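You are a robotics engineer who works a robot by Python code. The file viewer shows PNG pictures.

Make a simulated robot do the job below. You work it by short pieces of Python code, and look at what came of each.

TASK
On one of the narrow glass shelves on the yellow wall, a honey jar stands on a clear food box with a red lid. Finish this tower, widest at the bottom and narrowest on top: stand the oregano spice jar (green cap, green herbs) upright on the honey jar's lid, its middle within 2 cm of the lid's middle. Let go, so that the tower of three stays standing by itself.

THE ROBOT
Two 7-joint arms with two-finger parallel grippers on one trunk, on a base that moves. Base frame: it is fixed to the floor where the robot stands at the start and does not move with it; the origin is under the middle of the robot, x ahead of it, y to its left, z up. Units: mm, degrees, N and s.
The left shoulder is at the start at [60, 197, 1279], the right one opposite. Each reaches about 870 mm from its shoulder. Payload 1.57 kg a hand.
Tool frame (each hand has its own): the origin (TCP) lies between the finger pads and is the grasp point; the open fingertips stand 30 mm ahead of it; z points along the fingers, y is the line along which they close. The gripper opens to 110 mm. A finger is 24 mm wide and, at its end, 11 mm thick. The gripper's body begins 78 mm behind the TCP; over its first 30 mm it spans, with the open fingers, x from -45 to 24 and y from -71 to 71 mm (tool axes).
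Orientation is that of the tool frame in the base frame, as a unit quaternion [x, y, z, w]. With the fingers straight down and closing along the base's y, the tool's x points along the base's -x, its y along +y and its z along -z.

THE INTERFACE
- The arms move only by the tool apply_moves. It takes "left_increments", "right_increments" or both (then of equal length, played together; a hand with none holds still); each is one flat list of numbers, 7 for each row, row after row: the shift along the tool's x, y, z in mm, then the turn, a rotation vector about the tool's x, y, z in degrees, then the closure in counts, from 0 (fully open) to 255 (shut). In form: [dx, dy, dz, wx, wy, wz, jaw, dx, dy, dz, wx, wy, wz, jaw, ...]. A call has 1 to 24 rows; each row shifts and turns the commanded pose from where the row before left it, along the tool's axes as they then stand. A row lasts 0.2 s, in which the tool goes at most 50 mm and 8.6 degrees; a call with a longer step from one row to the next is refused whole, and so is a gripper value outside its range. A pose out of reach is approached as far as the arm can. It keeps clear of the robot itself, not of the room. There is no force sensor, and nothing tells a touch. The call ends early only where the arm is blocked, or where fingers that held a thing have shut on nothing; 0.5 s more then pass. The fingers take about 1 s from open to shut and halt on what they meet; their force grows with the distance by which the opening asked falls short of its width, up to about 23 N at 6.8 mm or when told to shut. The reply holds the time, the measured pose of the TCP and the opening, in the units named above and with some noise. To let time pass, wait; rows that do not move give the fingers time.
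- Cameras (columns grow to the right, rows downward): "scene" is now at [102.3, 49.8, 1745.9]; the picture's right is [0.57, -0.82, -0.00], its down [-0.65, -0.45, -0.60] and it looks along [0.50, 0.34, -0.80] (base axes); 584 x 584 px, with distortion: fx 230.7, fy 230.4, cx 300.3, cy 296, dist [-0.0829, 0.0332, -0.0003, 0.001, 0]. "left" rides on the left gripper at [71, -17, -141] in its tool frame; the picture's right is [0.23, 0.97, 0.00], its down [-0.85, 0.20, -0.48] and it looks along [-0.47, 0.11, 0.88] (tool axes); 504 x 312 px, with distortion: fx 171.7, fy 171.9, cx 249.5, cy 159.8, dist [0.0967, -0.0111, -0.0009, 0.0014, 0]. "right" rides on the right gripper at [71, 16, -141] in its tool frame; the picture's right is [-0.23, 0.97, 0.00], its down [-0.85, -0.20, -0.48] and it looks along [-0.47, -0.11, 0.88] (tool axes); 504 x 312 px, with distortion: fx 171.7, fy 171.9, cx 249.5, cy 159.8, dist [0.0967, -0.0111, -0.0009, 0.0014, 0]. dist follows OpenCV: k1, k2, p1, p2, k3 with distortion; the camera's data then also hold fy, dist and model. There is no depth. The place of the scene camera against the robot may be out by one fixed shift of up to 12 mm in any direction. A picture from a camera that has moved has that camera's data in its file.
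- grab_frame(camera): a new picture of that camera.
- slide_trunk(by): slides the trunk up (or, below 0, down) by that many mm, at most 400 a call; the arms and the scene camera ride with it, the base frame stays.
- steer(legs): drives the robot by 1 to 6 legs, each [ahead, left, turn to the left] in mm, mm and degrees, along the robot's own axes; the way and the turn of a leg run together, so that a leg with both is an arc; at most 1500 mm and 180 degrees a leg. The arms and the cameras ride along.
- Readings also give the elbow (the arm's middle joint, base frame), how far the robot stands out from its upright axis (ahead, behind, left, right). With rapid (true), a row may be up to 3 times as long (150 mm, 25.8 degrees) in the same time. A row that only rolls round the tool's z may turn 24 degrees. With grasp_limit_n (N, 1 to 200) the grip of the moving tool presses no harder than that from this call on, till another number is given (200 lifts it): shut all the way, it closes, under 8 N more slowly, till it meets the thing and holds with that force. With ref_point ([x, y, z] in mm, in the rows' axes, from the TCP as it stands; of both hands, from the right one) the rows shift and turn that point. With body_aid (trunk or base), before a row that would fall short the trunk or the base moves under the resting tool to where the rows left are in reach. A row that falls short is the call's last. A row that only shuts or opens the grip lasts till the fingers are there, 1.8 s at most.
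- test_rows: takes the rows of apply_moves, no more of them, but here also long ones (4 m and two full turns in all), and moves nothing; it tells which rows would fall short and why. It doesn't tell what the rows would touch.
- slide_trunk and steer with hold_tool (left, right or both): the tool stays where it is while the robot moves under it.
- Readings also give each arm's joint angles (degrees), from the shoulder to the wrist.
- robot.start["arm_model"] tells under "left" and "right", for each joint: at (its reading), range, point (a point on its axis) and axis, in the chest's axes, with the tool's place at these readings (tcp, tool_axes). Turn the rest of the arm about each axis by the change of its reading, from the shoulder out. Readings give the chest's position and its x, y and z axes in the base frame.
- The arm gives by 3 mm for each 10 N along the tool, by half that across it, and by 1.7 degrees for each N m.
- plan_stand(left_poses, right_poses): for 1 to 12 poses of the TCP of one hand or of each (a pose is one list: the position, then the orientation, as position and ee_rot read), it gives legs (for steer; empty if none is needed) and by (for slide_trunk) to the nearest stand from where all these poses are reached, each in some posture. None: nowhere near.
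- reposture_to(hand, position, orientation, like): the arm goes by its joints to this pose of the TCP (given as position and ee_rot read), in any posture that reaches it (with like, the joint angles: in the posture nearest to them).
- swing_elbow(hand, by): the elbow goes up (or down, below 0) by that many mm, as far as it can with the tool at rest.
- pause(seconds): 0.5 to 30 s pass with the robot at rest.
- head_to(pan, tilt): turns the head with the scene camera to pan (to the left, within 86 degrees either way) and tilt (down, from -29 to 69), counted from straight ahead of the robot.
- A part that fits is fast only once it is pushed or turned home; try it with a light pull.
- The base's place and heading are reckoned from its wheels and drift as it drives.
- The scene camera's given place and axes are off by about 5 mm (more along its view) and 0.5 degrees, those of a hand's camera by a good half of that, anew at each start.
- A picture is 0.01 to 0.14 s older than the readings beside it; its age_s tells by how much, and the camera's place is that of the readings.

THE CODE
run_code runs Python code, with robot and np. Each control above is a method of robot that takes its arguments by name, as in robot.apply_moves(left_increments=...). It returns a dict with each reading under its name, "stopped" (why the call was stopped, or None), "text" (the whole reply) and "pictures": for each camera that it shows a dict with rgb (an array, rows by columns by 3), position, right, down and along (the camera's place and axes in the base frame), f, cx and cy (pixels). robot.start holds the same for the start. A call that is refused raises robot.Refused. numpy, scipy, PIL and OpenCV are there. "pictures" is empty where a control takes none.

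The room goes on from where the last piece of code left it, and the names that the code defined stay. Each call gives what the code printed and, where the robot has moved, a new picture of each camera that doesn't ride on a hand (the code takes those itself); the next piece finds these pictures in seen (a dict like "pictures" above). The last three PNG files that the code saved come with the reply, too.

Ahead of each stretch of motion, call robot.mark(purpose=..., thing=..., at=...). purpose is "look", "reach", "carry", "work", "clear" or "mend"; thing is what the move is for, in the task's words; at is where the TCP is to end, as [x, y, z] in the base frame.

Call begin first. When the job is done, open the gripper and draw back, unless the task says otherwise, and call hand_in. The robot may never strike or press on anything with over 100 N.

Request:
begin()

```text
The code runs in /workdir/runs/start0.
time_s: 0.0
left_position: [336.1, 300.9, 997.9]
left_ee_rot: [0.0, 1.0, -0.001, -0.001]
left_width: 110.1
left_joint angles: [21.1, 28.8, 0.6, 136.8, -1.0, 14.3, -19.6]
left_elbow: [228.9, 262.2, 1535.9]
right_position: [380.1, -20.1, 999.3]
right_ee_rot: [0.001, 1.0, -0.001, -0.001]
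right_width: 109.9
right_joint angles: [-23.0, 35.2, 6.5, 121.5, -9.4, 23.7, 37.0]
right_elbow: [247.5, -113.1, 1510.3]
trunk travel left (down, up): [-774.0, 216.0]
robot x, y, heading: [-0.9, -0.2, 0.1]
stands out: [436.0, 290.0, 372.0, 284.0]
chest position: [3.1, 1.7, 1276.9]
chest axes: [[1.0, 0.0, -0.002], [0.0, 1.0, -0.0011], [0.002, 0.0011, 1.0]]
head pan, tilt: [34.7, 52.7]
at 0 s; pictures: scene
```

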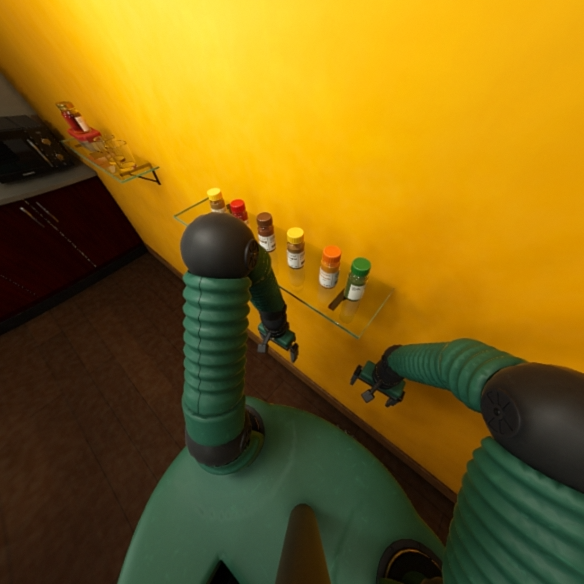

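```python
import numpy as np, cv2, json
from PIL import Image
s=robot.start
for k,v in s.items():
    if k not in('pictures',): print(k, v)
for k,v in s['pictures'].items():
    print(k,{a:(b if a!='rgb' else b.shape) for a,b in v.items()})
def save(p,name,crop=None,sc=1):
    im=p['rgb']
    if crop: im=im[crop[1]:crop[3],crop[0]:crop[2]]
    im=cv2.resize(np.ascontiguousarray(im),None,fx=sc,fy=sc,interpolation=cv2.INTER_CUBIC)
    Image.fromarray(im).save(name)
P0=s['pictures']['scene']
save(P0,'a.png',None,2)
r=robot.grab_frame(camera='left'); print(r.keys()); L0=r['pictures']['left']; save(L0,'l.png',None,2)
r=robot.grab_frame(camera='right'); R0=r['pictures']['right']; save(R0,'r.png',None,2)
```

```text
stopped None
text time_s: 0.0
left_position: [336.1, 300.9, 997.9]
left_ee_rot: [0.0, 1.0, -0.001, -0.001]
left_width: 110.1
left_joint angles: [21.1, 28.8, 0.6, 136.8, -1.0, 14.3, -19.6]
left_elbow: [228.9, 262.2, 1535.9]
right_position: [380.1, -20.1, 999.3]
right_ee_rot: [0.001, 1.0, -0.001, -0.001]
right_width: 109.9
right_joint angles: [-23.0, 35.2, 6.5, 121.5, -9.4, 23.7, 37.0]
right_elbow: [247.5, -113.1, 1510.3]
trunk travel left (down, up): [-774.0, 216.0]
robot x, y, heading: [-0.9, -0.2, 0.1]
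stands out: [436.0, 290.0, 372.0, 284.0]
chest position: [3.1, 1.7, 1276.9]
chest axes: [[1.0, 0.0, -0.002], [0.0, 1.0, -0.0011], [0.002, 0.0011, 1.0]]
head pan, tilt: [34.7, 52.7]
time_s 0.0
left_position [336.1, 300.9, 997.9]
left_ee_rot [0.0, 1.0, -0.001, -0.001]
left_width 110.1
left_joint angles [21.1, 28.8, 0.6, 136.8, -1.0, 14.3, -19.6]
left_elbow [228.9, 262.2, 1535.9]
right_position [380.1, -20.1, 999.3]
right_ee_rot [0.001, 1.0, -0.001, -0.001]
right_width 109.9
right_joint angles [-23.0, 35.2, 6.5, 121.5, -9.4, 23.7, 37.0]
right_elbow [247.5, -113.1, 1510.3]
trunk travel left (down, up) [-774.0, 216.0]
robot x, y, heading [-0.9, -0.2, 0.1]
stands out [436.0, 290.0, 372.0, 284.0]
chest position [3.1, 1.7, 1276.9]
chest axes [[1.0, 0.0, -0.002], [0.0, 1.0, -0.0011], [0.002, 0.0011, 1.0]]
head pan, tilt [34.7, 52.7]
arm_model {'left': {'at': [21.09, 28.78, 0.55, 136.82, -1.03, 14.35, -19.61], 'range': [[-129.0, 129.0], [-18.0, 155.0], [-147.0, 147.0], [2.0, 147.0], [-164.0, 164.0], [-115.0, 115.0], [-172.0, 172.0]], 'point': [[57.7, 195.8, -98.7], [57.5, 195.7, 1.3], [99.2, 211.8, 83.1], [225.7, 260.1, 256.9], [281.2, 280.6, 169.9], [330.9, 298.4, -33.7], [331.1, 298.5, -103.7]], 'axis': [[-0.002, -0.0011, 1.0], [-0.3599, 0.933, 0.0004], [-0.4475, -0.1723, -0.8776], [-0.352, 0.936, -0.0043], [-0.2362, -0.0844, 0.968], [-0.3356, 0.942, 0.0003], [-0.0029, -0.0013, 1.0]], 'slides': [False, False, False, False, False, False, False], 'tcp': [331.6, 298.7, -276.7], 'tool_axes': [[-1.0, 0.0, -0.0029], [0.0, 1.0, 0.0013], [0.0029, 0.0013, -1.0]]}, 'right': {'at': [-23.04, 35.2, 6.52, 121.53, -9.44, 23.68, 37.03], 'range': [[-129.0, 129.0], [-18.0, 155.0], [-147.0, 147.0], [2.0, 147.0], [-164.0, 164.0], [-115.0, 115.0], [-172.0, 172.0]], 'point': [[57.7, -198.5, -99.1], [57.5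, -198.6, 0.9], [106.8, -177.7, 77.1], [246.7, -113.9, 234.8], [307.8, -75.2, 158.4], [375.8, -24.0, -34.0], [376.0, -24.0, -104.0]], 'axis': [[0.002, 0.0011, -1.0], [-0.3914, 0.9202, 0.0003], [0.5288, 0.2247, 0.8184], [-0.4744, 0.8779, 0.0655], [0.3233, 0.2429, -0.9146], [-0.6023, 0.7983, -0.0008], [0.0029, 0.0011, -1.0]], 'slides': [False, False, False, False, False, False, False], 'tcp': [376.5, -23.8, -277.0], 'tool_axes': [[-1.0, -0.0001, -0.0029], [-0.0001, 1.0, 0.0011], [0.0029, 0.0011, -1.0]]}}
scene {'position': array([ 102.3,   49.8, 1745.9]), 'right': array([ 5.698e-01, -8.218e-01, -2.000e-04]), 'down': array([-0.6549, -0.4539, -0.6043]), 'along': array([ 0.4965,  0.3444, -0.7968]), 'f': 230.7, 'cx': 300.3, 'cy': 296.0, 'fy': 230.4, 'dist': array([-0.0829,  0.0332, -0.0003,  0.001 ,  0.    ]), 'model': 'radial', 'age_s': 0.035, 'rgb': (584, 584, 3)}
right {'position': array([ 308.7,   -5.2, 1139.2]), 'right': array([ 0.2262,  0.9741, -0.0013]), 'down': array([ 0.8554, -0.1981,  0.4786]), 'along': array([ 0.4659, -0.1094, -0.878 ]), 'f': 171.7, 'cx': 249.5, 'cy': 159.8, 'fy': 171.9, 'dist': array([ 0.0967, -0.0111, -0.0009,  0.0014,  0.    ]), 'model': 'radial', 'age_s': 0.037, 'rgb': (312, 504, 3)}
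left {'position': array([ 263.7,  285.3, 1138.7]), 'right': array([-2.274e-01,  9.737e-01, -5.000e-04]), 'down': array([0.8558, 0.2002, 0.477 ]), 'along': array([ 0.4646,  0.1081, -0.8789]), 'f': 171.7, 'cx': 249.5, 'cy': 159.8, 'fy': 171.9, 'dist': array([ 0.0967, -0.0111, -0.0009,  0.0014,  0.    ]), 'model': 'radial', 'age_s': 0.04, 'rgb': (312, 504, 3)}
dict_keys(['stopped', 'text', 'taken', 'pictures'])
at 0 s; pictures: a.png, l.png, r.png
```

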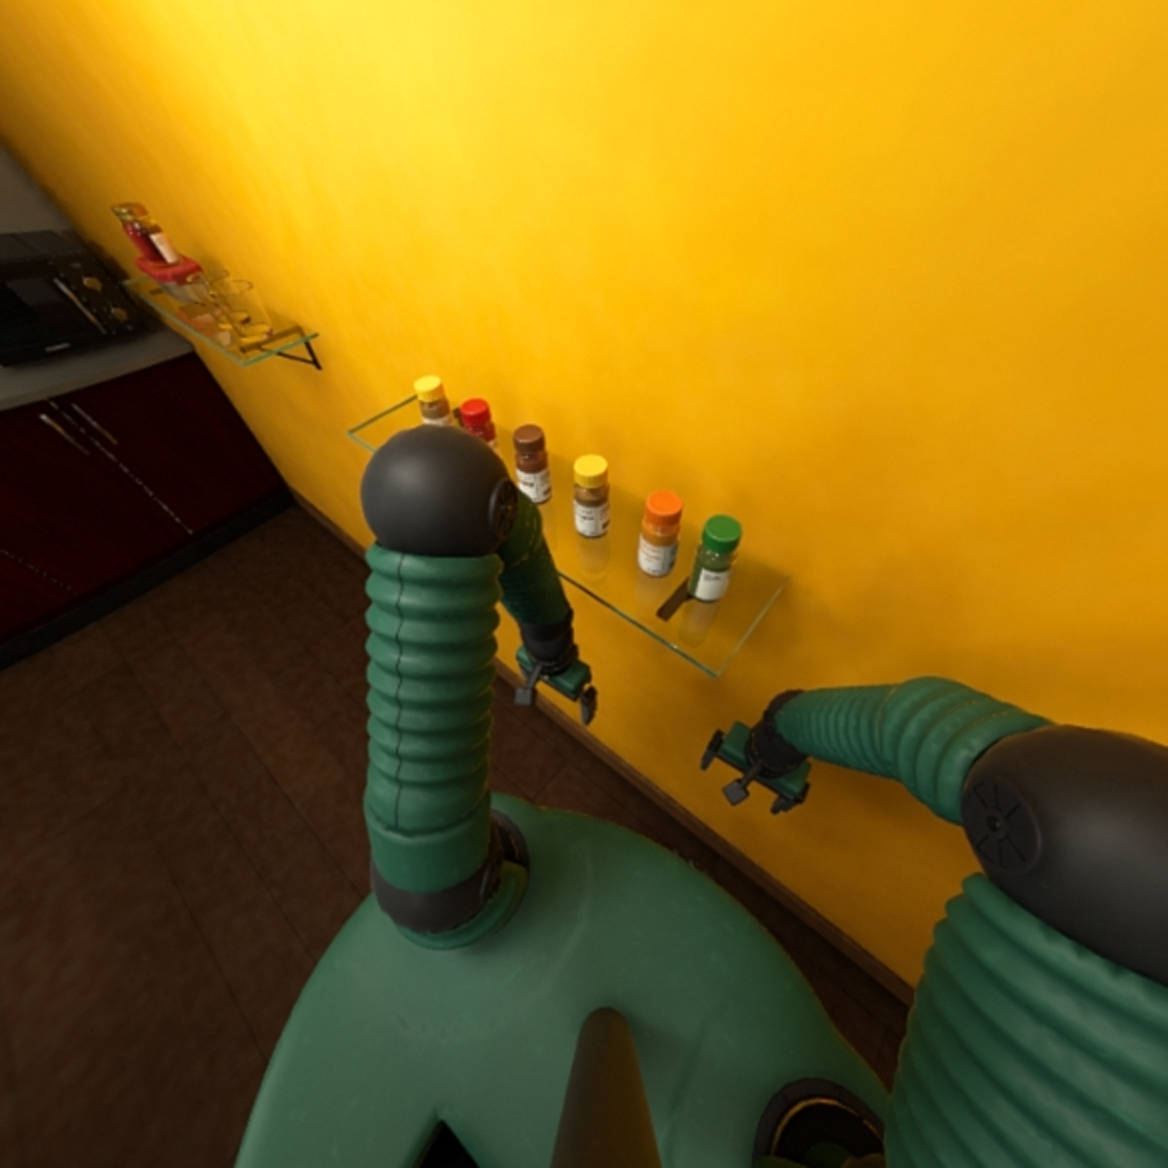

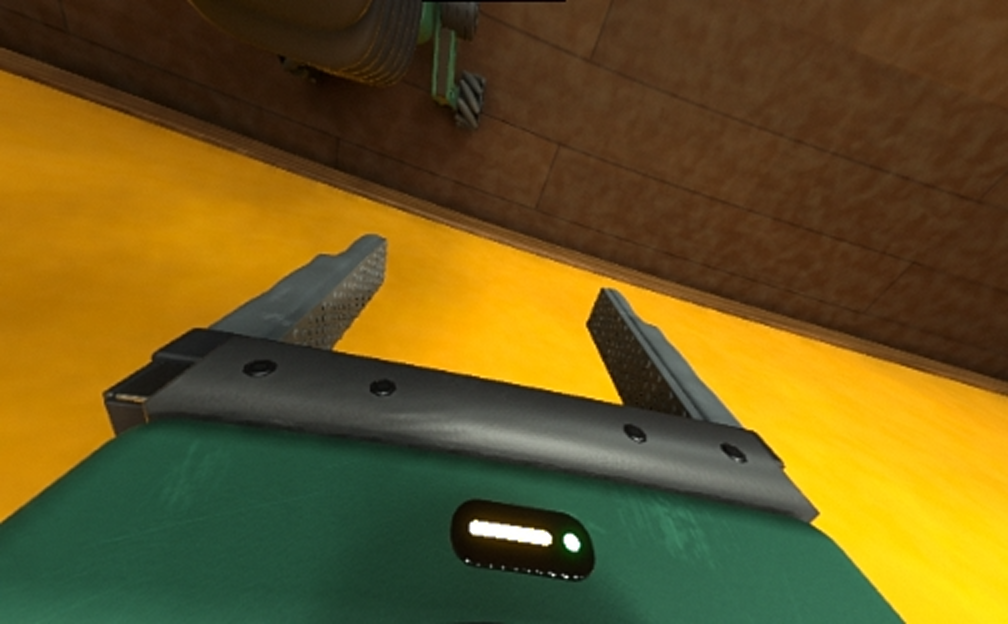

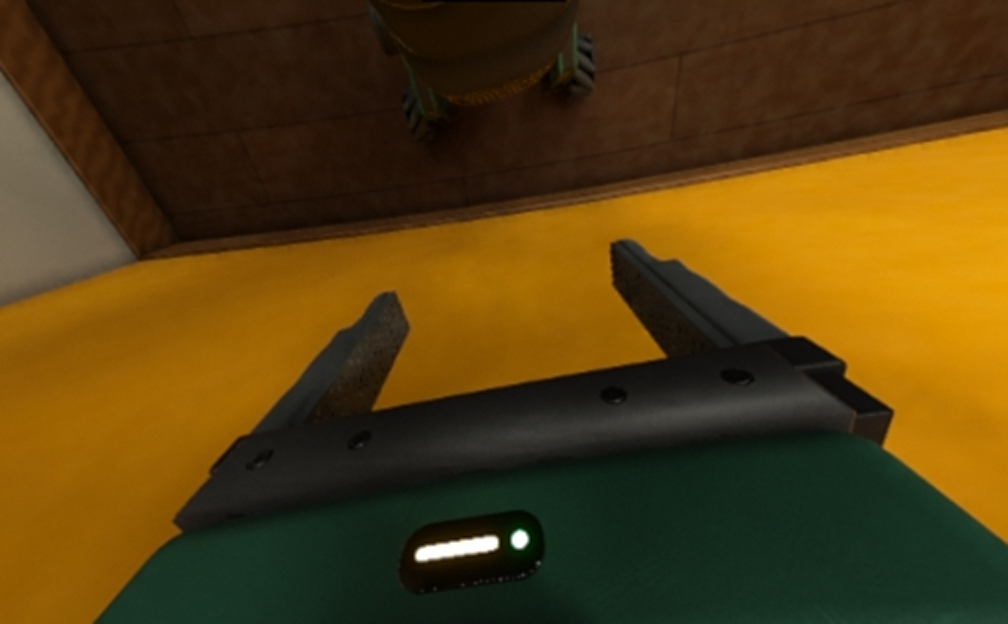

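```python
def ray(p,u,v):
    K=np.array([[p['f'],0,p['cx']],[0,p['fy'],p['cy']],[0,0,1.]])
    x=cv2.undistortPointsIter(np.array([[[u,v]]],float),K,np.array(p['dist'],float),None,None,(3,100,1e-9))[0,0]
    d=x[0]*np.array(p['right'])+x[1]*np.array(p['down'])+np.array(p['along'])
    return np.array(p['position'],float),d/np.linalg.norm(d)
def proj(p,X):
    X=np.atleast_2d(np.array(X,float))-p['position']
    c=np.stack([X@p['right'],X@p['down'],X@p['along']],1)
    K=np.array([[p['f'],0,p['cx']],[0,p['fy'],p['cy']],[0,0,1.]])
    return cv2.projectPoints(c,np.zeros(3),np.zeros(3),K,np.array(p['dist'],float))[0][:,0]
def hit(p,u,v,ax,val):
    o,d=ray(p,u,v); return o+d*(val-o[ax])/d[ax]
np.set_printoptions(precision=1,suppress=True)
for uv in [(298,505),(360,563),(540,703),(660,800),(800,918),(905,1008)]:
    print(hit(P0,uv[0]/2,uv[1]/2,2,0))
for uv in [(0,50),(340,172),(700,288),(1000,375)]:
    print('L',hit(L0,uv[0]/2,uv[1]/2,2,0))
for uv in [(180,243),(465,205),(1000,115)]:
    print('R',hit(R0,uv[0]/2,uv[1]/2,2,0))
save(P0,'a.png',(160,170,420,360),5)
save(P0,'b.png',(40,85,180,200),8)
```

```text
[ 712.4 2601.2    0. ]
[ 642.6 1920.6    0. ]
[587.8 684.7   0. ]
[541.3  96.    0. ]
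[ 480. -458.    0.]
[ 444.3 -786.4    0. ]
L [ 425.  -908.4    0. ]
L [ 487.4 -149.9    0. ]
L [ 584.8 1078.6    0. ]
L [ 678.2 2233.3    0. ]
R [  415.  -1074.3     0. ]
R [ 486.9 -158.8    0. ]
R [ 622.5 1237.7    0. ]
at 0 s; pictures: a.png, b.png
```

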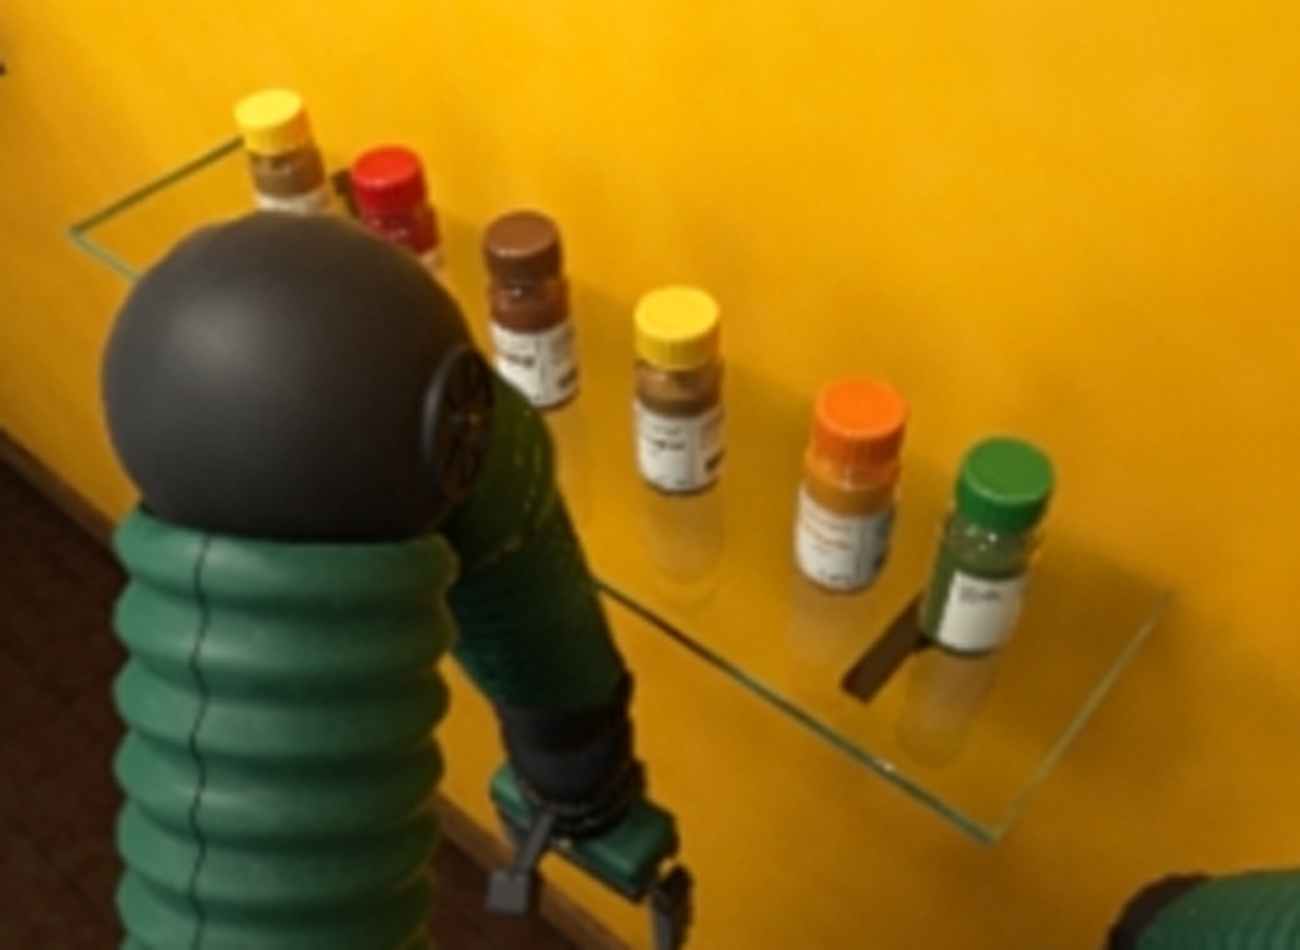

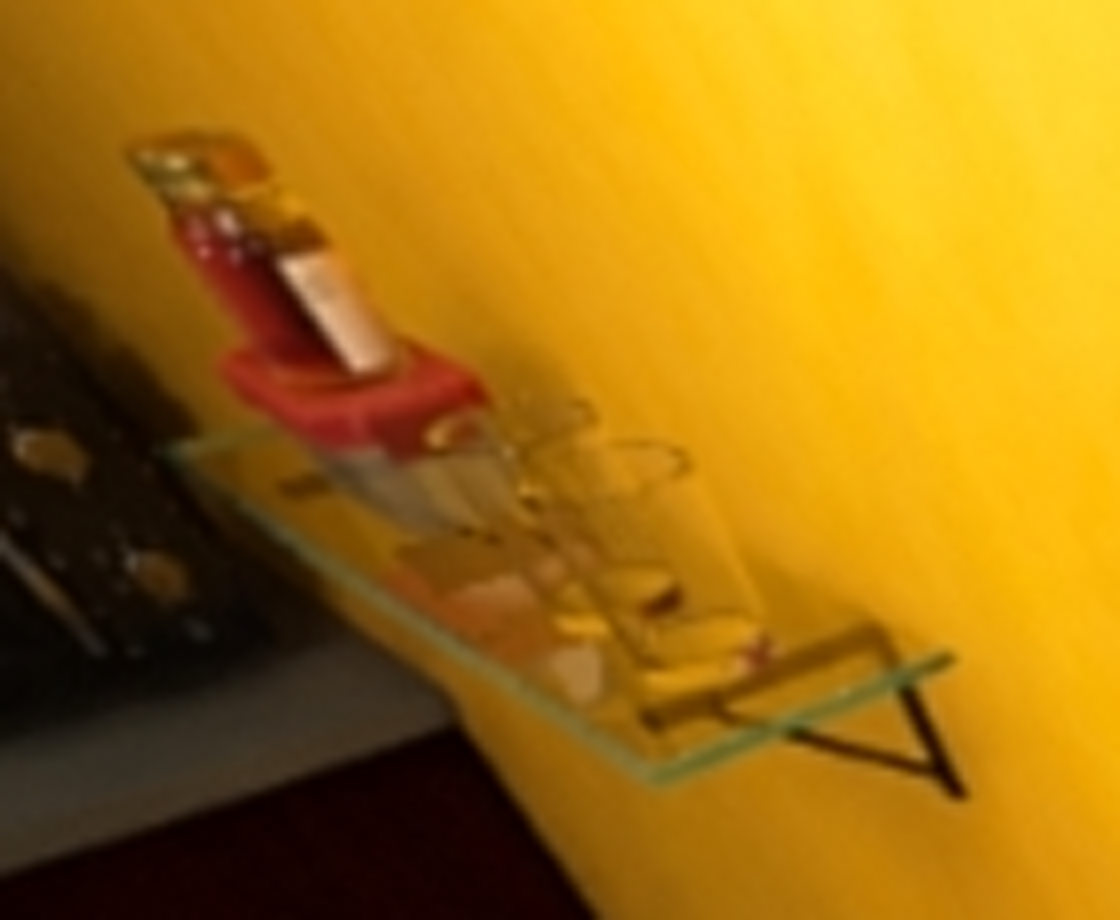

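```python
def hitplane(p,u,v,n,c):
    o,d=ray(p,u,v); n=np.array(n,float); return o+d*(c-o@n)/(d@n)
n=[1,-0.085,0]
for c in (505,520,535):
    print(c)
    B=hitplane(P0,160+1170/5,170+595/5,n,c); print('back corner',B)
    z=B[2]
    for nm,uv in dict(fr=(992,840),fl=(72,233),fm=(600,585),bl=(240,143),gb=(970,625),ob=(840,560),yb=(680,465)).items():
        print(nm,hit(P0,160+uv[0]/5,170+uv[1]/5,2,z))
    B=hitplane(P0,40+955/8,85+655/8,n,c); print('back corner2',B)
    z=B[2]
    for nm,uv in dict(fr=(655,778),fl=(162,452)).items():
        print(nm,hit(P0,40+uv[0]/8,85+uv[1]/8,2,z))
save(L0,'a.png',(0,0,504,220),3)
save(P0,'b.png',(230,300,480,540),5)
```

```text
505
back corner [ 510.2   61.  1323.1]
fr [ 344.8   74.3 1323.1]
fl [ 398.9  754.1 1323.1]
fm [ 360.4  287.4 1323.1]
bl [ 534.5  745.3 1323.1]
gb [ 439.   132.  1323.1]
ob [ 438.8  201.8 1323.1]
yb [ 447.5  302.8 1323.1]
back corner2 [ 603.  1153.3 1316.4]
fr [ 433.4 1161.5 1316.4]
fl [ 488.  1855.1 1316.4]
520
back corner [ 525.2   61.4 1307.5]
fr [ 353.8   75.2 1307.5]
fl [ 409.8  780.  1307.5]
fm [ 369.9  296.2 1307.5]
bl [ 550.5  770.9 1307.5]
gb [ 451.4  135.  1307.5]
ob [ 451.2  207.4 1307.5]
yb [ 460.3  312.1 1307.5]
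back corner2 [ 621.5 1194.  1300.6]
fr [ 445.6 1202.4 1300.6]
fl [ 502.2 1921.6 1300.6]
535
back corner [ 540.3   61.8 1291.9]
fr [ 362.7   76.1 1291.9]
fl [ 420.8  806.  1291.9]
fm [ 379.4  305.  1291.9]
bl [ 566.4  796.5 1291.9]
gb [ 463.8  138.  1291.9]
ob [ 463.6  213.  1291.9]
yb [ 473.   321.4 1291.9]
back corner2 [ 639.9 1234.7 1284.8]
fr [ 457.8 1243.4 1284.8]
fl [ 516.5 1988.2 1284.8]
at 0 s; pictures: a.png, b.png
```

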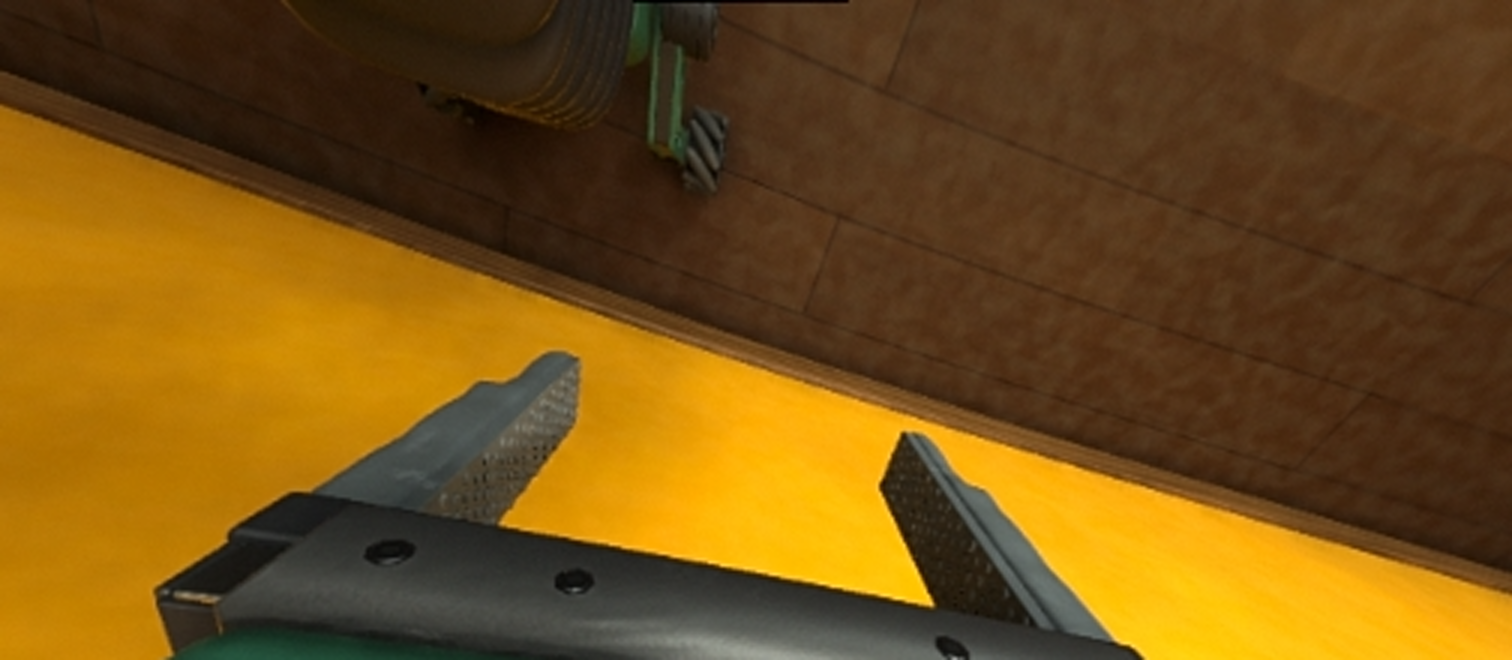

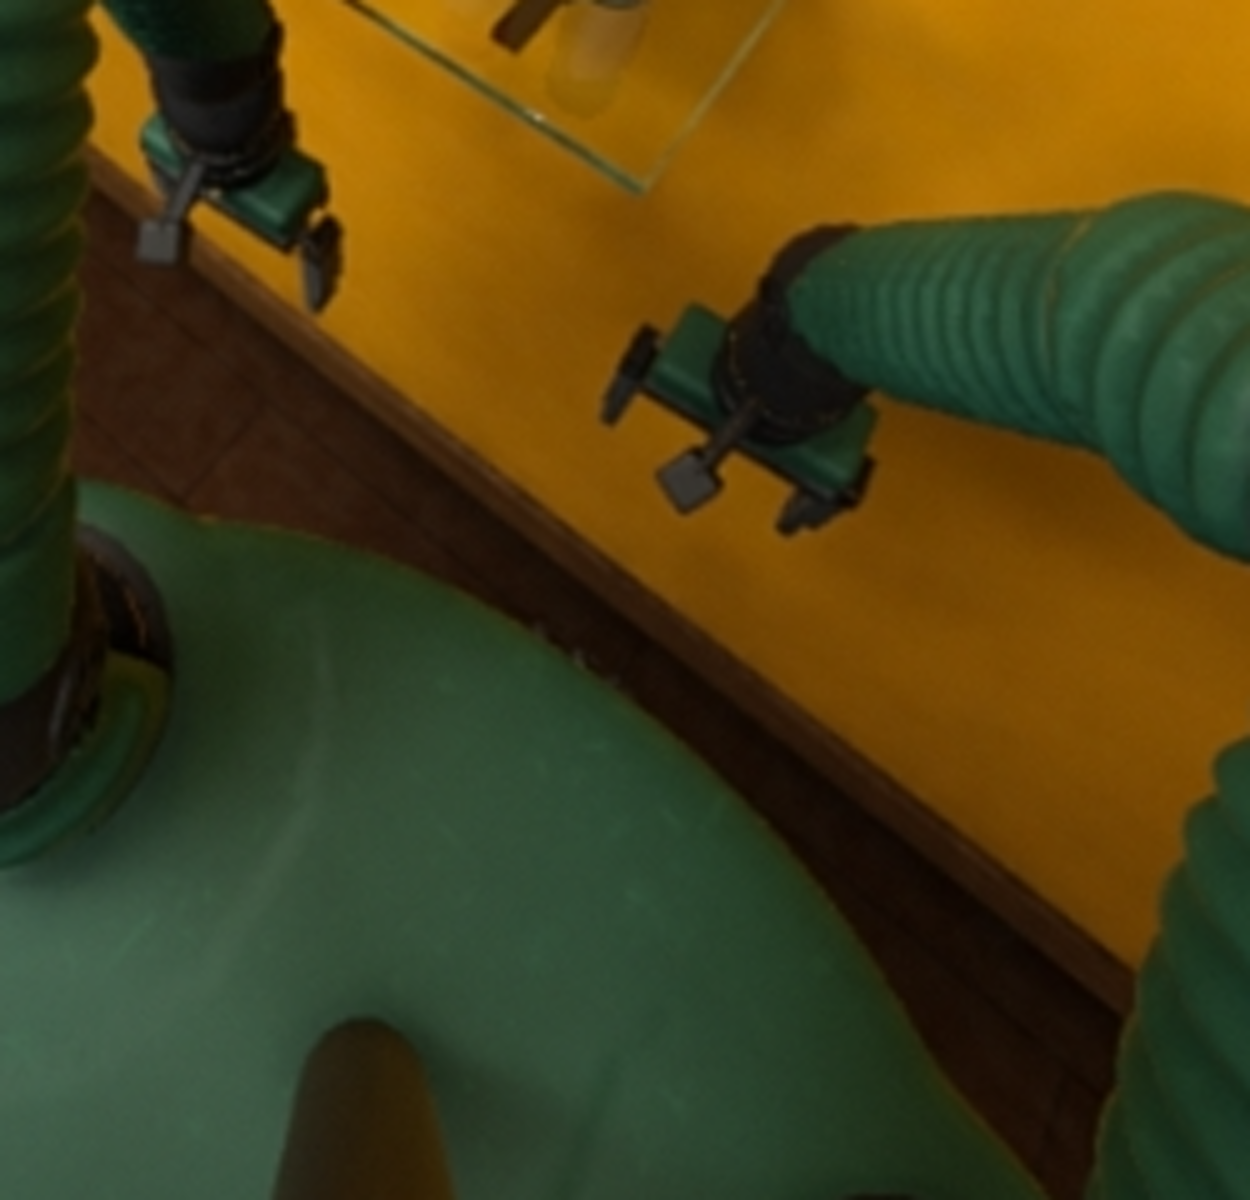

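```python
def topdown(p,z,x0,x1,y0,y1,res):
    xs=np.arange(x1,x0,-res); ys=np.arange(y1,y0,-res)
    X,Y=np.meshgrid(xs,ys,indexing='ij')
    W=np.stack([X.ravel(),Y.ravel(),np.full(X.size,z)],1).astype(float)
    D=W-p['position']; dep=D@p['along']/np.linalg.norm(D,axis=1)
    uv=proj(p,W); uv[dep<0.4]=-10
    uv=uv.reshape(X.shape+(2,)).astype(np.float32)
    return cv2.remap(p['rgb'],uv[...,0],uv[...,1],cv2.INTER_CUBIC)
ims=[]
for p in (P0,L0,R0):
    im=topdown(p,0,-1800,900,-2000,3000,10)
    im=(255*(im/255.)**0.55).astype(np.uint8)
    for x in range(-1500,900,500): cv2.line(im,(0,(900-x)//10),(500,(900-x)//10),(255,255,255) if x==0 else (90,90,200),1)
    cv2.line(im,(300,0),(300,270),(255,255,255),1)
    ims.append(im)
Image.fromarray(cv2.resize(np.vstack(ims),None,fx=2,fy=2)).save('a.png')
```

```text
at 0 s; pictures: a.png
```

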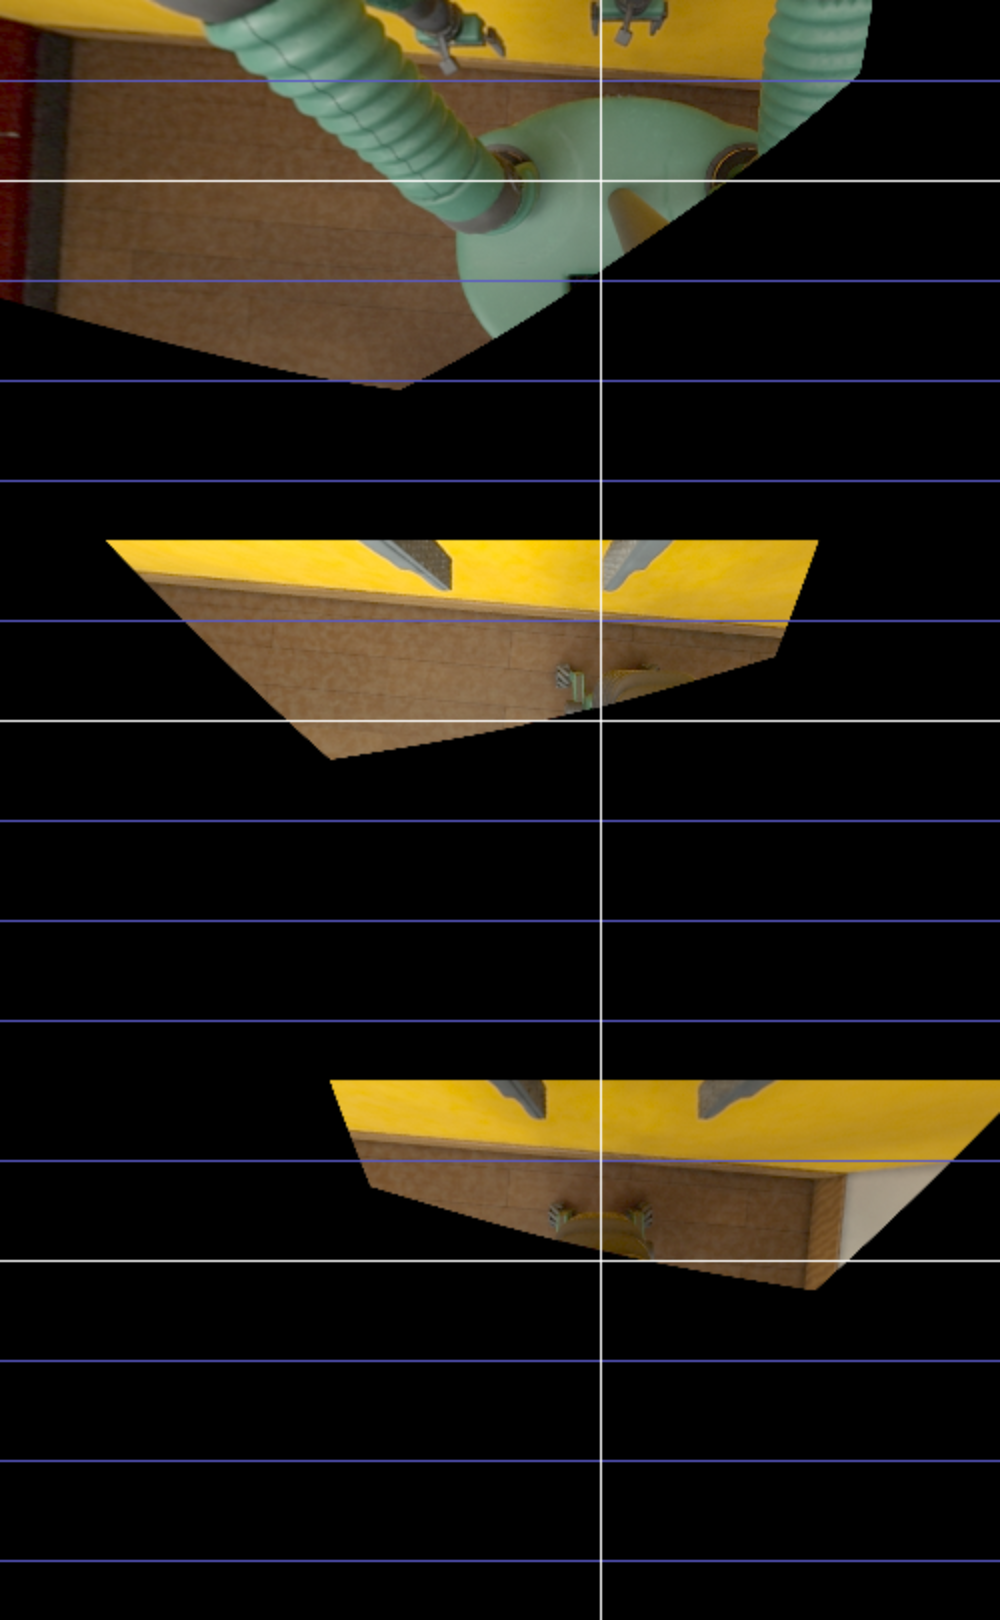

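```python
robot.mark(purpose='look',thing='floor behind the robot',at=[336,301,998])
r=robot.head_to(pan=85,tilt=50); print(r['text']); print(r['pictures'].keys())
P1=robot.grab_frame(camera='scene')['pictures']['scene']
print({a:b for a,b in P1.items() if a!='rgb'})
save(P1,'a.png',None,2)
```

```text
time_s: 1.6
left_position: [335.9, 301.0, 997.6]
left_ee_rot: [0.0, 1.0, -0.001, -0.001]
left_width: 110.1
left_joint angles: [21.2, 28.8, 0.6, 136.8, -1.0, 14.4, -19.7]
left_elbow: [228.9, 262.2, 1535.9]
right_position: [380.1, -20.1, 999.3]
right_ee_rot: [0.001, 1.0, -0.001, -0.001]
right_width: 109.9
right_joint angles: [-23.1, 35.2, 6.5, 121.5, -9.4, 23.8, 37.0]
right_elbow: [247.5, -113.1, 1510.3]
trunk travel left (down, up): [-774.0, 216.0]
robot x, y, heading: [-0.9, -0.2, 0.1]
stands out: [436.0, 290.0, 372.0, 284.0]
chest position: [3.1, 1.7, 1276.9]
chest axes: [[1.0, 0.0, -0.0019], [0.0, 1.0, -0.0012], [0.0019, 0.0012, 1.0]]
head pan, tilt: [85.0, 50.1]
dict_keys([])
{'position': array([  40.9,   88.7, 1749.9]), 'right': array([ 1. , -0.1, -0. ]), 'down': array([-0.1, -0.8, -0.6]), 'along': array([ 0.1,  0.6, -0.8]), 'f': 230.7, 'cx': 300.3, 'cy': 296.0, 'fy': 230.4, 'dist': array([-0.1,  0. , -0. ,  0. ,  0. ]), 'model': 'radial', 'age_s': 0.043}
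at 2 s; pictures: scene, a.png
```

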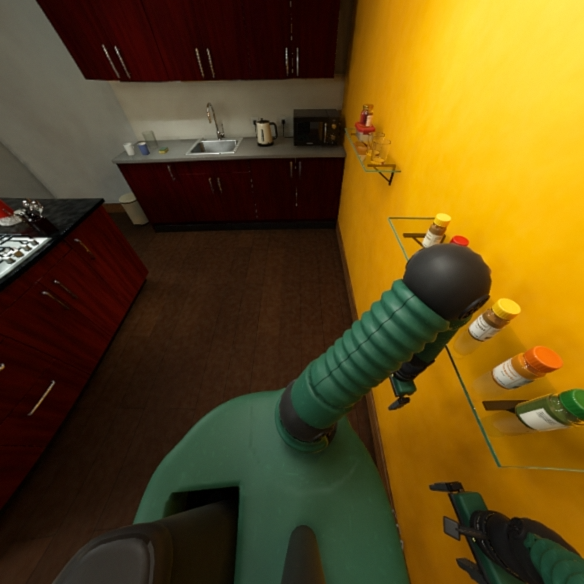

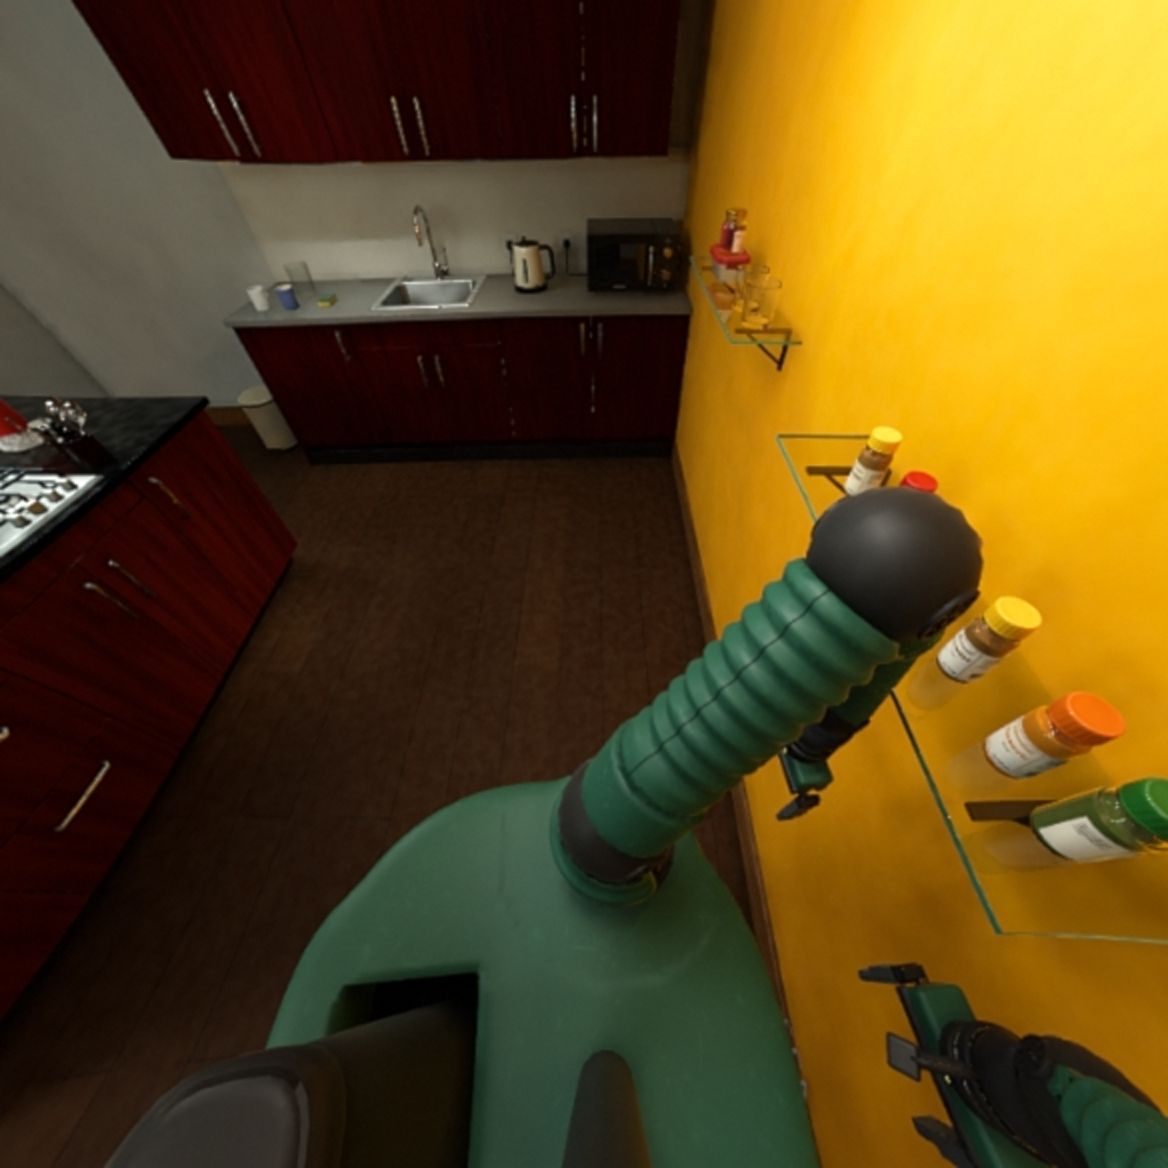

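```python
np.set_printoptions(precision=2,suppress=True)
for uv in [(294,558),(160,795),(0,1018)]: print('floor',hit(P1,uv[0]/2,uv[1]/2,2,0), hit(P1,uv[0]/2,uv[1]/2,2,100))
for uv in [(207,400),(0,575)]: print('top',hit(P1,uv[0]/2,uv[1]/2,2,900))
for uv in [(672,455),(310,463)]: print('counter',hit(P1,uv[0]/2,uv[1]/2,2,0))
for uv in [(690,313),(225,323)]: print('counter top',hit(P1,uv[0]/2,uv[1]/2,2,900))
def tri(obs):
    A=np.zeros((3,3));b=np.zeros(3)
    for p,u,v in obs:
        o,d=ray(p,u,v); M=np.eye(3)-np.outer(d,d); A+=M;b+=M@o
    X=np.linalg.solve(A,b)
    return X,[ (proj(p,X)[0]-[u,v]) for p,u,v in obs]
print(tri([(P0,160+992/5,170+840/5),(P1,499.5,466.5)]))
print(tri([(P0,160+72/5,170+233/5),(P1,389,218)]))
print('orange top',tri([(P0,160+862/5,170+408/5),(P1,1094/2,714/2)]))
print('yellow top',tri([(P0,160+677/5,170+312/5),(P1,1017/2,613/2)]))
from scipy.spatial.transform import Rotation as Rot, Slerp
AM=robot.start['arm_model']['left']
def fk(q,AM=AM):
    R=np.eye(3);t=np.zeros(3);pts=[]
    for i in range(7):
        p=np.array(AM['point'][i]);a=np.array(AM['axis'][i]);a=a/np.linalg.norm(a)
        pts.append(R@p+t)
        Ri=Rot.from_rotvec(a*np.radians(q[i]-AM['at'][i])).as_matrix()
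        t=R@(p-Ri@p)+t;R=R@Ri
    return R@np.array(AM['tcp'])+t,R@np.array(AM['tool_axes']).T,pts
from scipy.optimize import least_squares
def ik(pos,Rm,q0):
    rg=np.array(AM['range'])
    def f(q):
        p,R,_=fk(q); return np.r_[p-pos,300*Rot.from_matrix(R@Rm.T).as_rotvec(),0.02*(q-q0)]
    s=least_squares(f,q0,bounds=(rg[:,0],rg[:,1])); return s.x,np.linalg.norm(s.fun[:6])
Rh=np.array([[0,0,-1],[0,1,0],[1,0,0.]]).T
for pos in [(520,150,90),(580,150,90),(650,150,90),(760,150,90),(580,150,300),(760,150,300),(520,150,-50),(760,150,-50)]:
    q,e=ik(np.array(pos,float),Rh,np.array(AM['at'])); print(pos,q,round(e,1),fk(q)[2][3])
```

```text
floor [-1484.7   1935.31     0.  ] [-1397.51  1829.78   100.  ]
floor [-1576.81   698.17     0.  ] [-1484.36   663.34   100.  ]
floor [-1642.5   148.3     0. ] [-1546.3    144.89   100.  ]
top [-1383.68  1935.53   900.  ]
top [-1449.12   991.3    900.  ]
counter [ 741.86 2685.98    0.  ]
counter [-1695.73  2854.16     0.  ]
counter top [ 722.81 2621.44  900.  ]
counter top [-1700.14  2801.21   900.  ]
(array([ 349.53,   75.57, 1316.14]), [array([-0.22, -0.47]), array([-0.11,  0.73])])
(array([ 395.68,  746.11, 1331.77]), [array([-0.47, -1.08]), array([-0.29,  1.06])])
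orange top (array([ 432.16,  199.16, 1427.73]), [array([-0.1 , -0.41]), array([-0.27,  0.49])])
yellow top (array([ 439.97,  297.34, 1427.69]), [array([-0.04, -0.25]), array([-0.14,  0.27])])
(520, 150, 90) [  7.97  -5.14  19.19 147.    14.22 -52.4   -6.94] 2.9 [ 63.98 184.54 313.71]
(580, 150, 90) [  5.73   4.97  15.47 136.27  12.35 -51.82  -8.96] 0.0 [118.54 192.01 307.94]
(650, 150, 90) [  5.26  15.66  14.15 121.82  11.3  -48.02 -11.35] 0.0 [174.22 197.45 291.37]
(760, 150, 90) [  2.79  32.14  11.31  95.28  11.06 -38.04 -14.7 ] 0.0 [251.88 197.95 246.21]
(580, 150, 300) [ 21.9  -13.1   25.72 110.52  21.32  -8.85 -15.36] 0.0 [ 26.2  166.39 311.03]
(760, 150, 300) [-19.25  23.49 -20.36  69.49  15.95  -1.55  -7.9 ] 0.0 [206.79 156.13 273.18]
(520, 150, -50) [ 12.59  33.22  25.26 147.     9.04 -90.21 -13.65] 13.7 [252.6  223.58 244.05]
(760, 150, -50) [  3.78  48.93  12.66  96.84   5.52 -55.84 -12.57] 0.0 [314.06 204.69 179.82]
at 2 s; pictures: none, as the robot has not moved
```

```python
robot.mark(purpose='reach',thing='oregano spice jar',at=[7,342,998])
r=robot.steer(legs=[[-355,55,-4.7]]); print(r['stopped'])
r=robot.head_to(pan=12,tilt=28); print(r['text'])
P2=robot.grab_frame(camera='scene')['pictures']['scene']
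print({a:b for a,b in P2.items() if a!='rgb'})
save(P2,'a.png',(130,200,400,380),5)
```

```text
None
time_s: 6.2
left_position: [7.5, 337.3, 998.3]
left_ee_rot: [0.042, 0.999, -0.001, -0.001]
left_width: 110.1
left_joint angles: [21.2, 28.8, 0.6, 136.8, -1.0, 14.4, -19.7]
left_elbow: [-103.1, 308.0, 1533.3]
right_position: [25.1, 12.7, 997.6]
right_ee_rot: [0.043, 0.999, 0.0, -0.001]
right_width: 109.9
right_joint angles: [-23.1, 35.2, 6.5, 121.5, -9.4, 23.8, 37.0]
right_elbow: [-111.1, -66.3, 1514.3]
trunk travel left (down, up): [-774.0, 216.0]
robot x, y, heading: [-350.4, 65.8, -5.0]
stands out: [436.0, 311.0, 372.0, 284.0]
chest position: [-350.5, 68.6, 1277.8]
chest axes: [[0.9963, -0.0859, -0.002], [0.0859, 0.9963, -0.0011], [0.002, 0.001, 1.0]]
head pan, tilt: [12.0, 27.9]
{'position': array([-214.6,   79.1, 1787.3]), 'right': array([ 0.12, -0.99,  0.  ]), 'down': array([-0.47, -0.06, -0.88]), 'along': array([ 0.88,  0.11, -0.47]), 'f': 230.7, 'cx': 300.3, 'cy': 296.0, 'fy': 230.4, 'dist': array([-0.08,  0.03, -0.  ,  0.  ,  0.  ]), 'model': 'radial', 'age_s': 0.05}
at 6 s; pictures: scene, a.png
```

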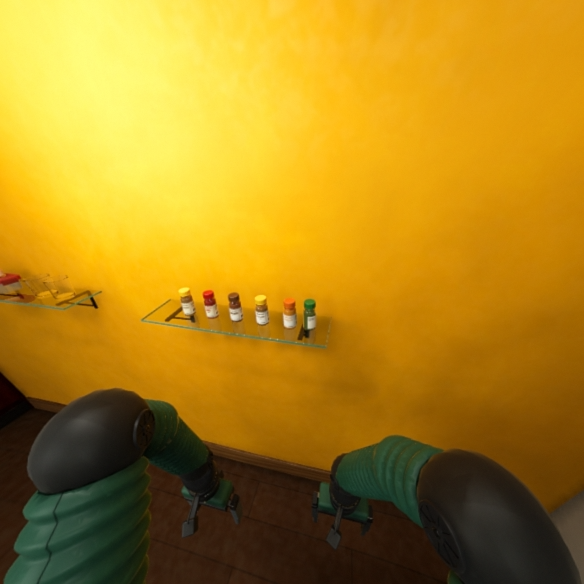

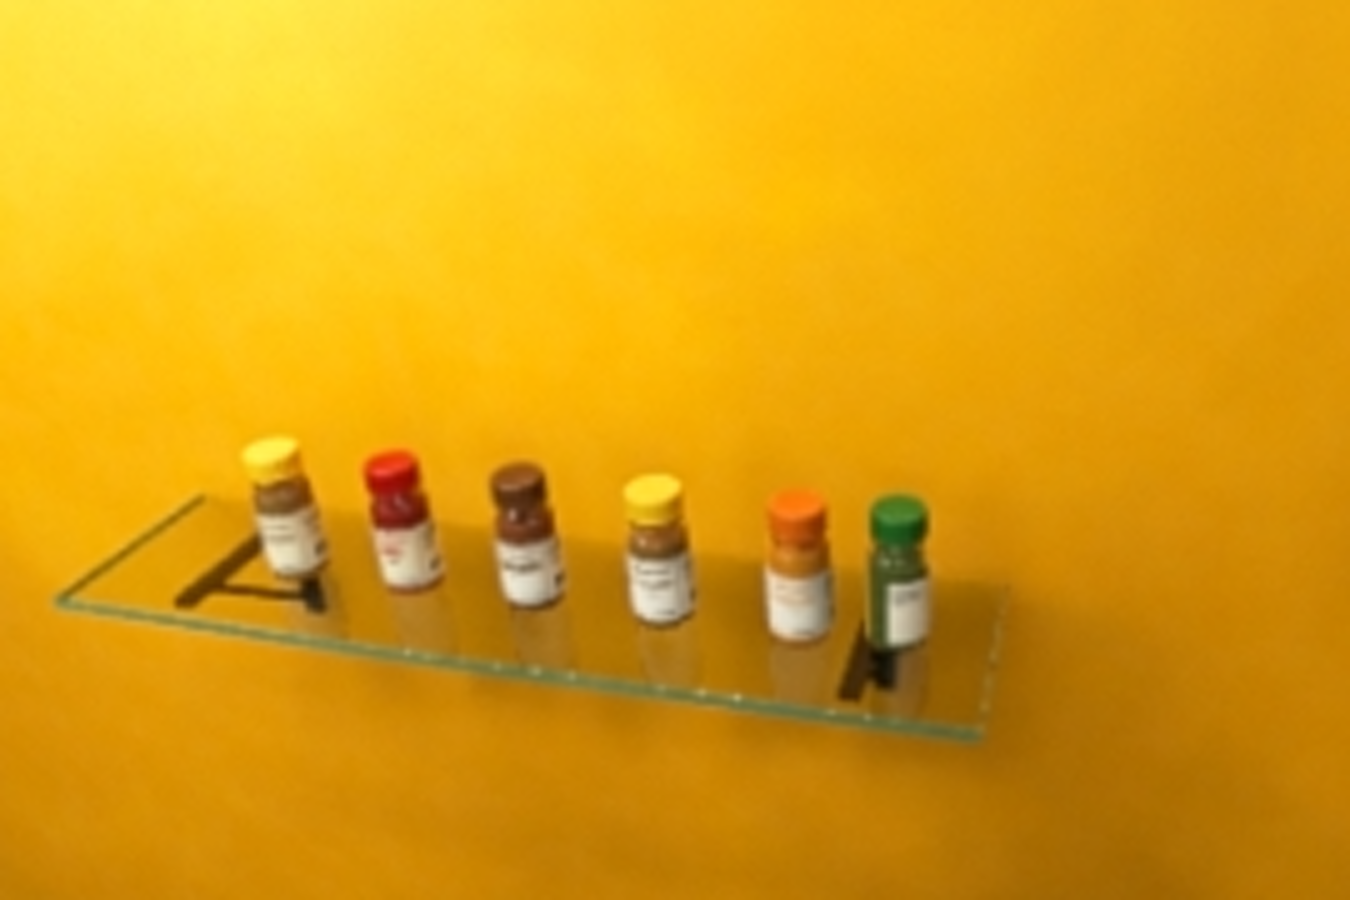

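```python
c0=lambda u,v:(P0,160+(u+.5)/5-.5,170+(v+.5)/5-.5)
c2=lambda u,v:(P2,130+(u+.5)/5-.5,200+(v+.5)/5-.5)
print('fr',tri([c0(992,838),c2(982,735)]))
print('fl',tri([c0(72,233),c2(58,600)]))
print('br',tri([c0(1170,595),c2(1008,585)]))
print('green top',tri([c0(1008,470),c2(899,510)]))
print('orange top',tri([c0(862,408),c2(797,504)]))
print('yellow top',tri([c0(677,312),c2(653,489)]))
def Rlev(yaw,pitch=0):
    return Rot.from_euler('z',yaw,degrees=True)*Rot.from_euler('y',pitch,degrees=True)*Rot.from_matrix(Rh)
def rows_from(p0,R0_,poses,jaws):
    rows=[];p=np.array(p0,float);R=R0_
    for (pp,RR),j in zip(poses,jaws):
        d=R.inv().apply(pp-p); w=(R.inv()*RR).as_rotvec(degrees=True)
        rows+= [float(x) for x in d]+[float(x) for x in w]+[float(j)]
        p=pp;R=RR
    return rows
def bez(ctrl,t):
    c=[np.array(x,float) for x in ctrl]
    while len(c)>1: c=[a*(1-t)+b*t for a,b in zip(c[:-1],c[1:])]
    return c[0]
def ease(n,k=0.6):
    t=np.arange(1,n+1)/n; return (1-k)*t+k*(0.5-0.5*np.cos(np.pi*t))
def path(ctrl,Ra,Rb,n,j0,j1,k=0.6):
    sl=Slerp([0,1],Rot.concatenate([Ra,Rb])); ts=np.clip(ease(n,k),0,1)
    return rows_from(ctrl[0],Ra,[(bez(ctrl,t),sl(t)) for t in ts],[j0+(j1-j0)*t for t in ts])
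cur_p=np.array(r['left_position']);cur_R=Rot.from_quat(r['left_ee_rot'])
tgt=np.array([270,138,1400.]);Rt=Rlev(-2)
rows=path([cur_p,[220,260,1130],tgt],cur_R,Rt,16,0,100)
A=np.array(rows).reshape(-1,7);print(np.linalg.norm(A[:,:3],axis=1).max(),np.linalg.norm(A[:,3:6],axis=1).max())
print(robot.test_rows(left_increments=rows)['text'])
```

```text
fr (array([ 353.94,   72.28, 1307.59]), [array([1.7 , 1.43]), array([-1.39, -0.38])])
fl (array([ 398.89,  755.45, 1320.67]), [array([0.45, 0.91]), array([-0.46, -0.69])])
br (array([ 515.57,   57.87, 1316.71]), [array([1.57, 1.2 ]), array([-1.2 , -0.34])])
green top (array([ 441.58,  133.71, 1417.86]), [array([1.28, 1.44]), array([-1.03, -0.56])])
orange top (array([ 436.93,  199.61, 1420.46]), [array([0.88, 1.28]), array([-0.77, -0.59])])
yellow top (array([ 441.89,  297.88, 1422.96]), [array([0.69, 1.36]), array([-0.67, -0.74])])
43.71941733592527 7.529731996802305
every row is in reach
at 6 s; pictures: scene
```

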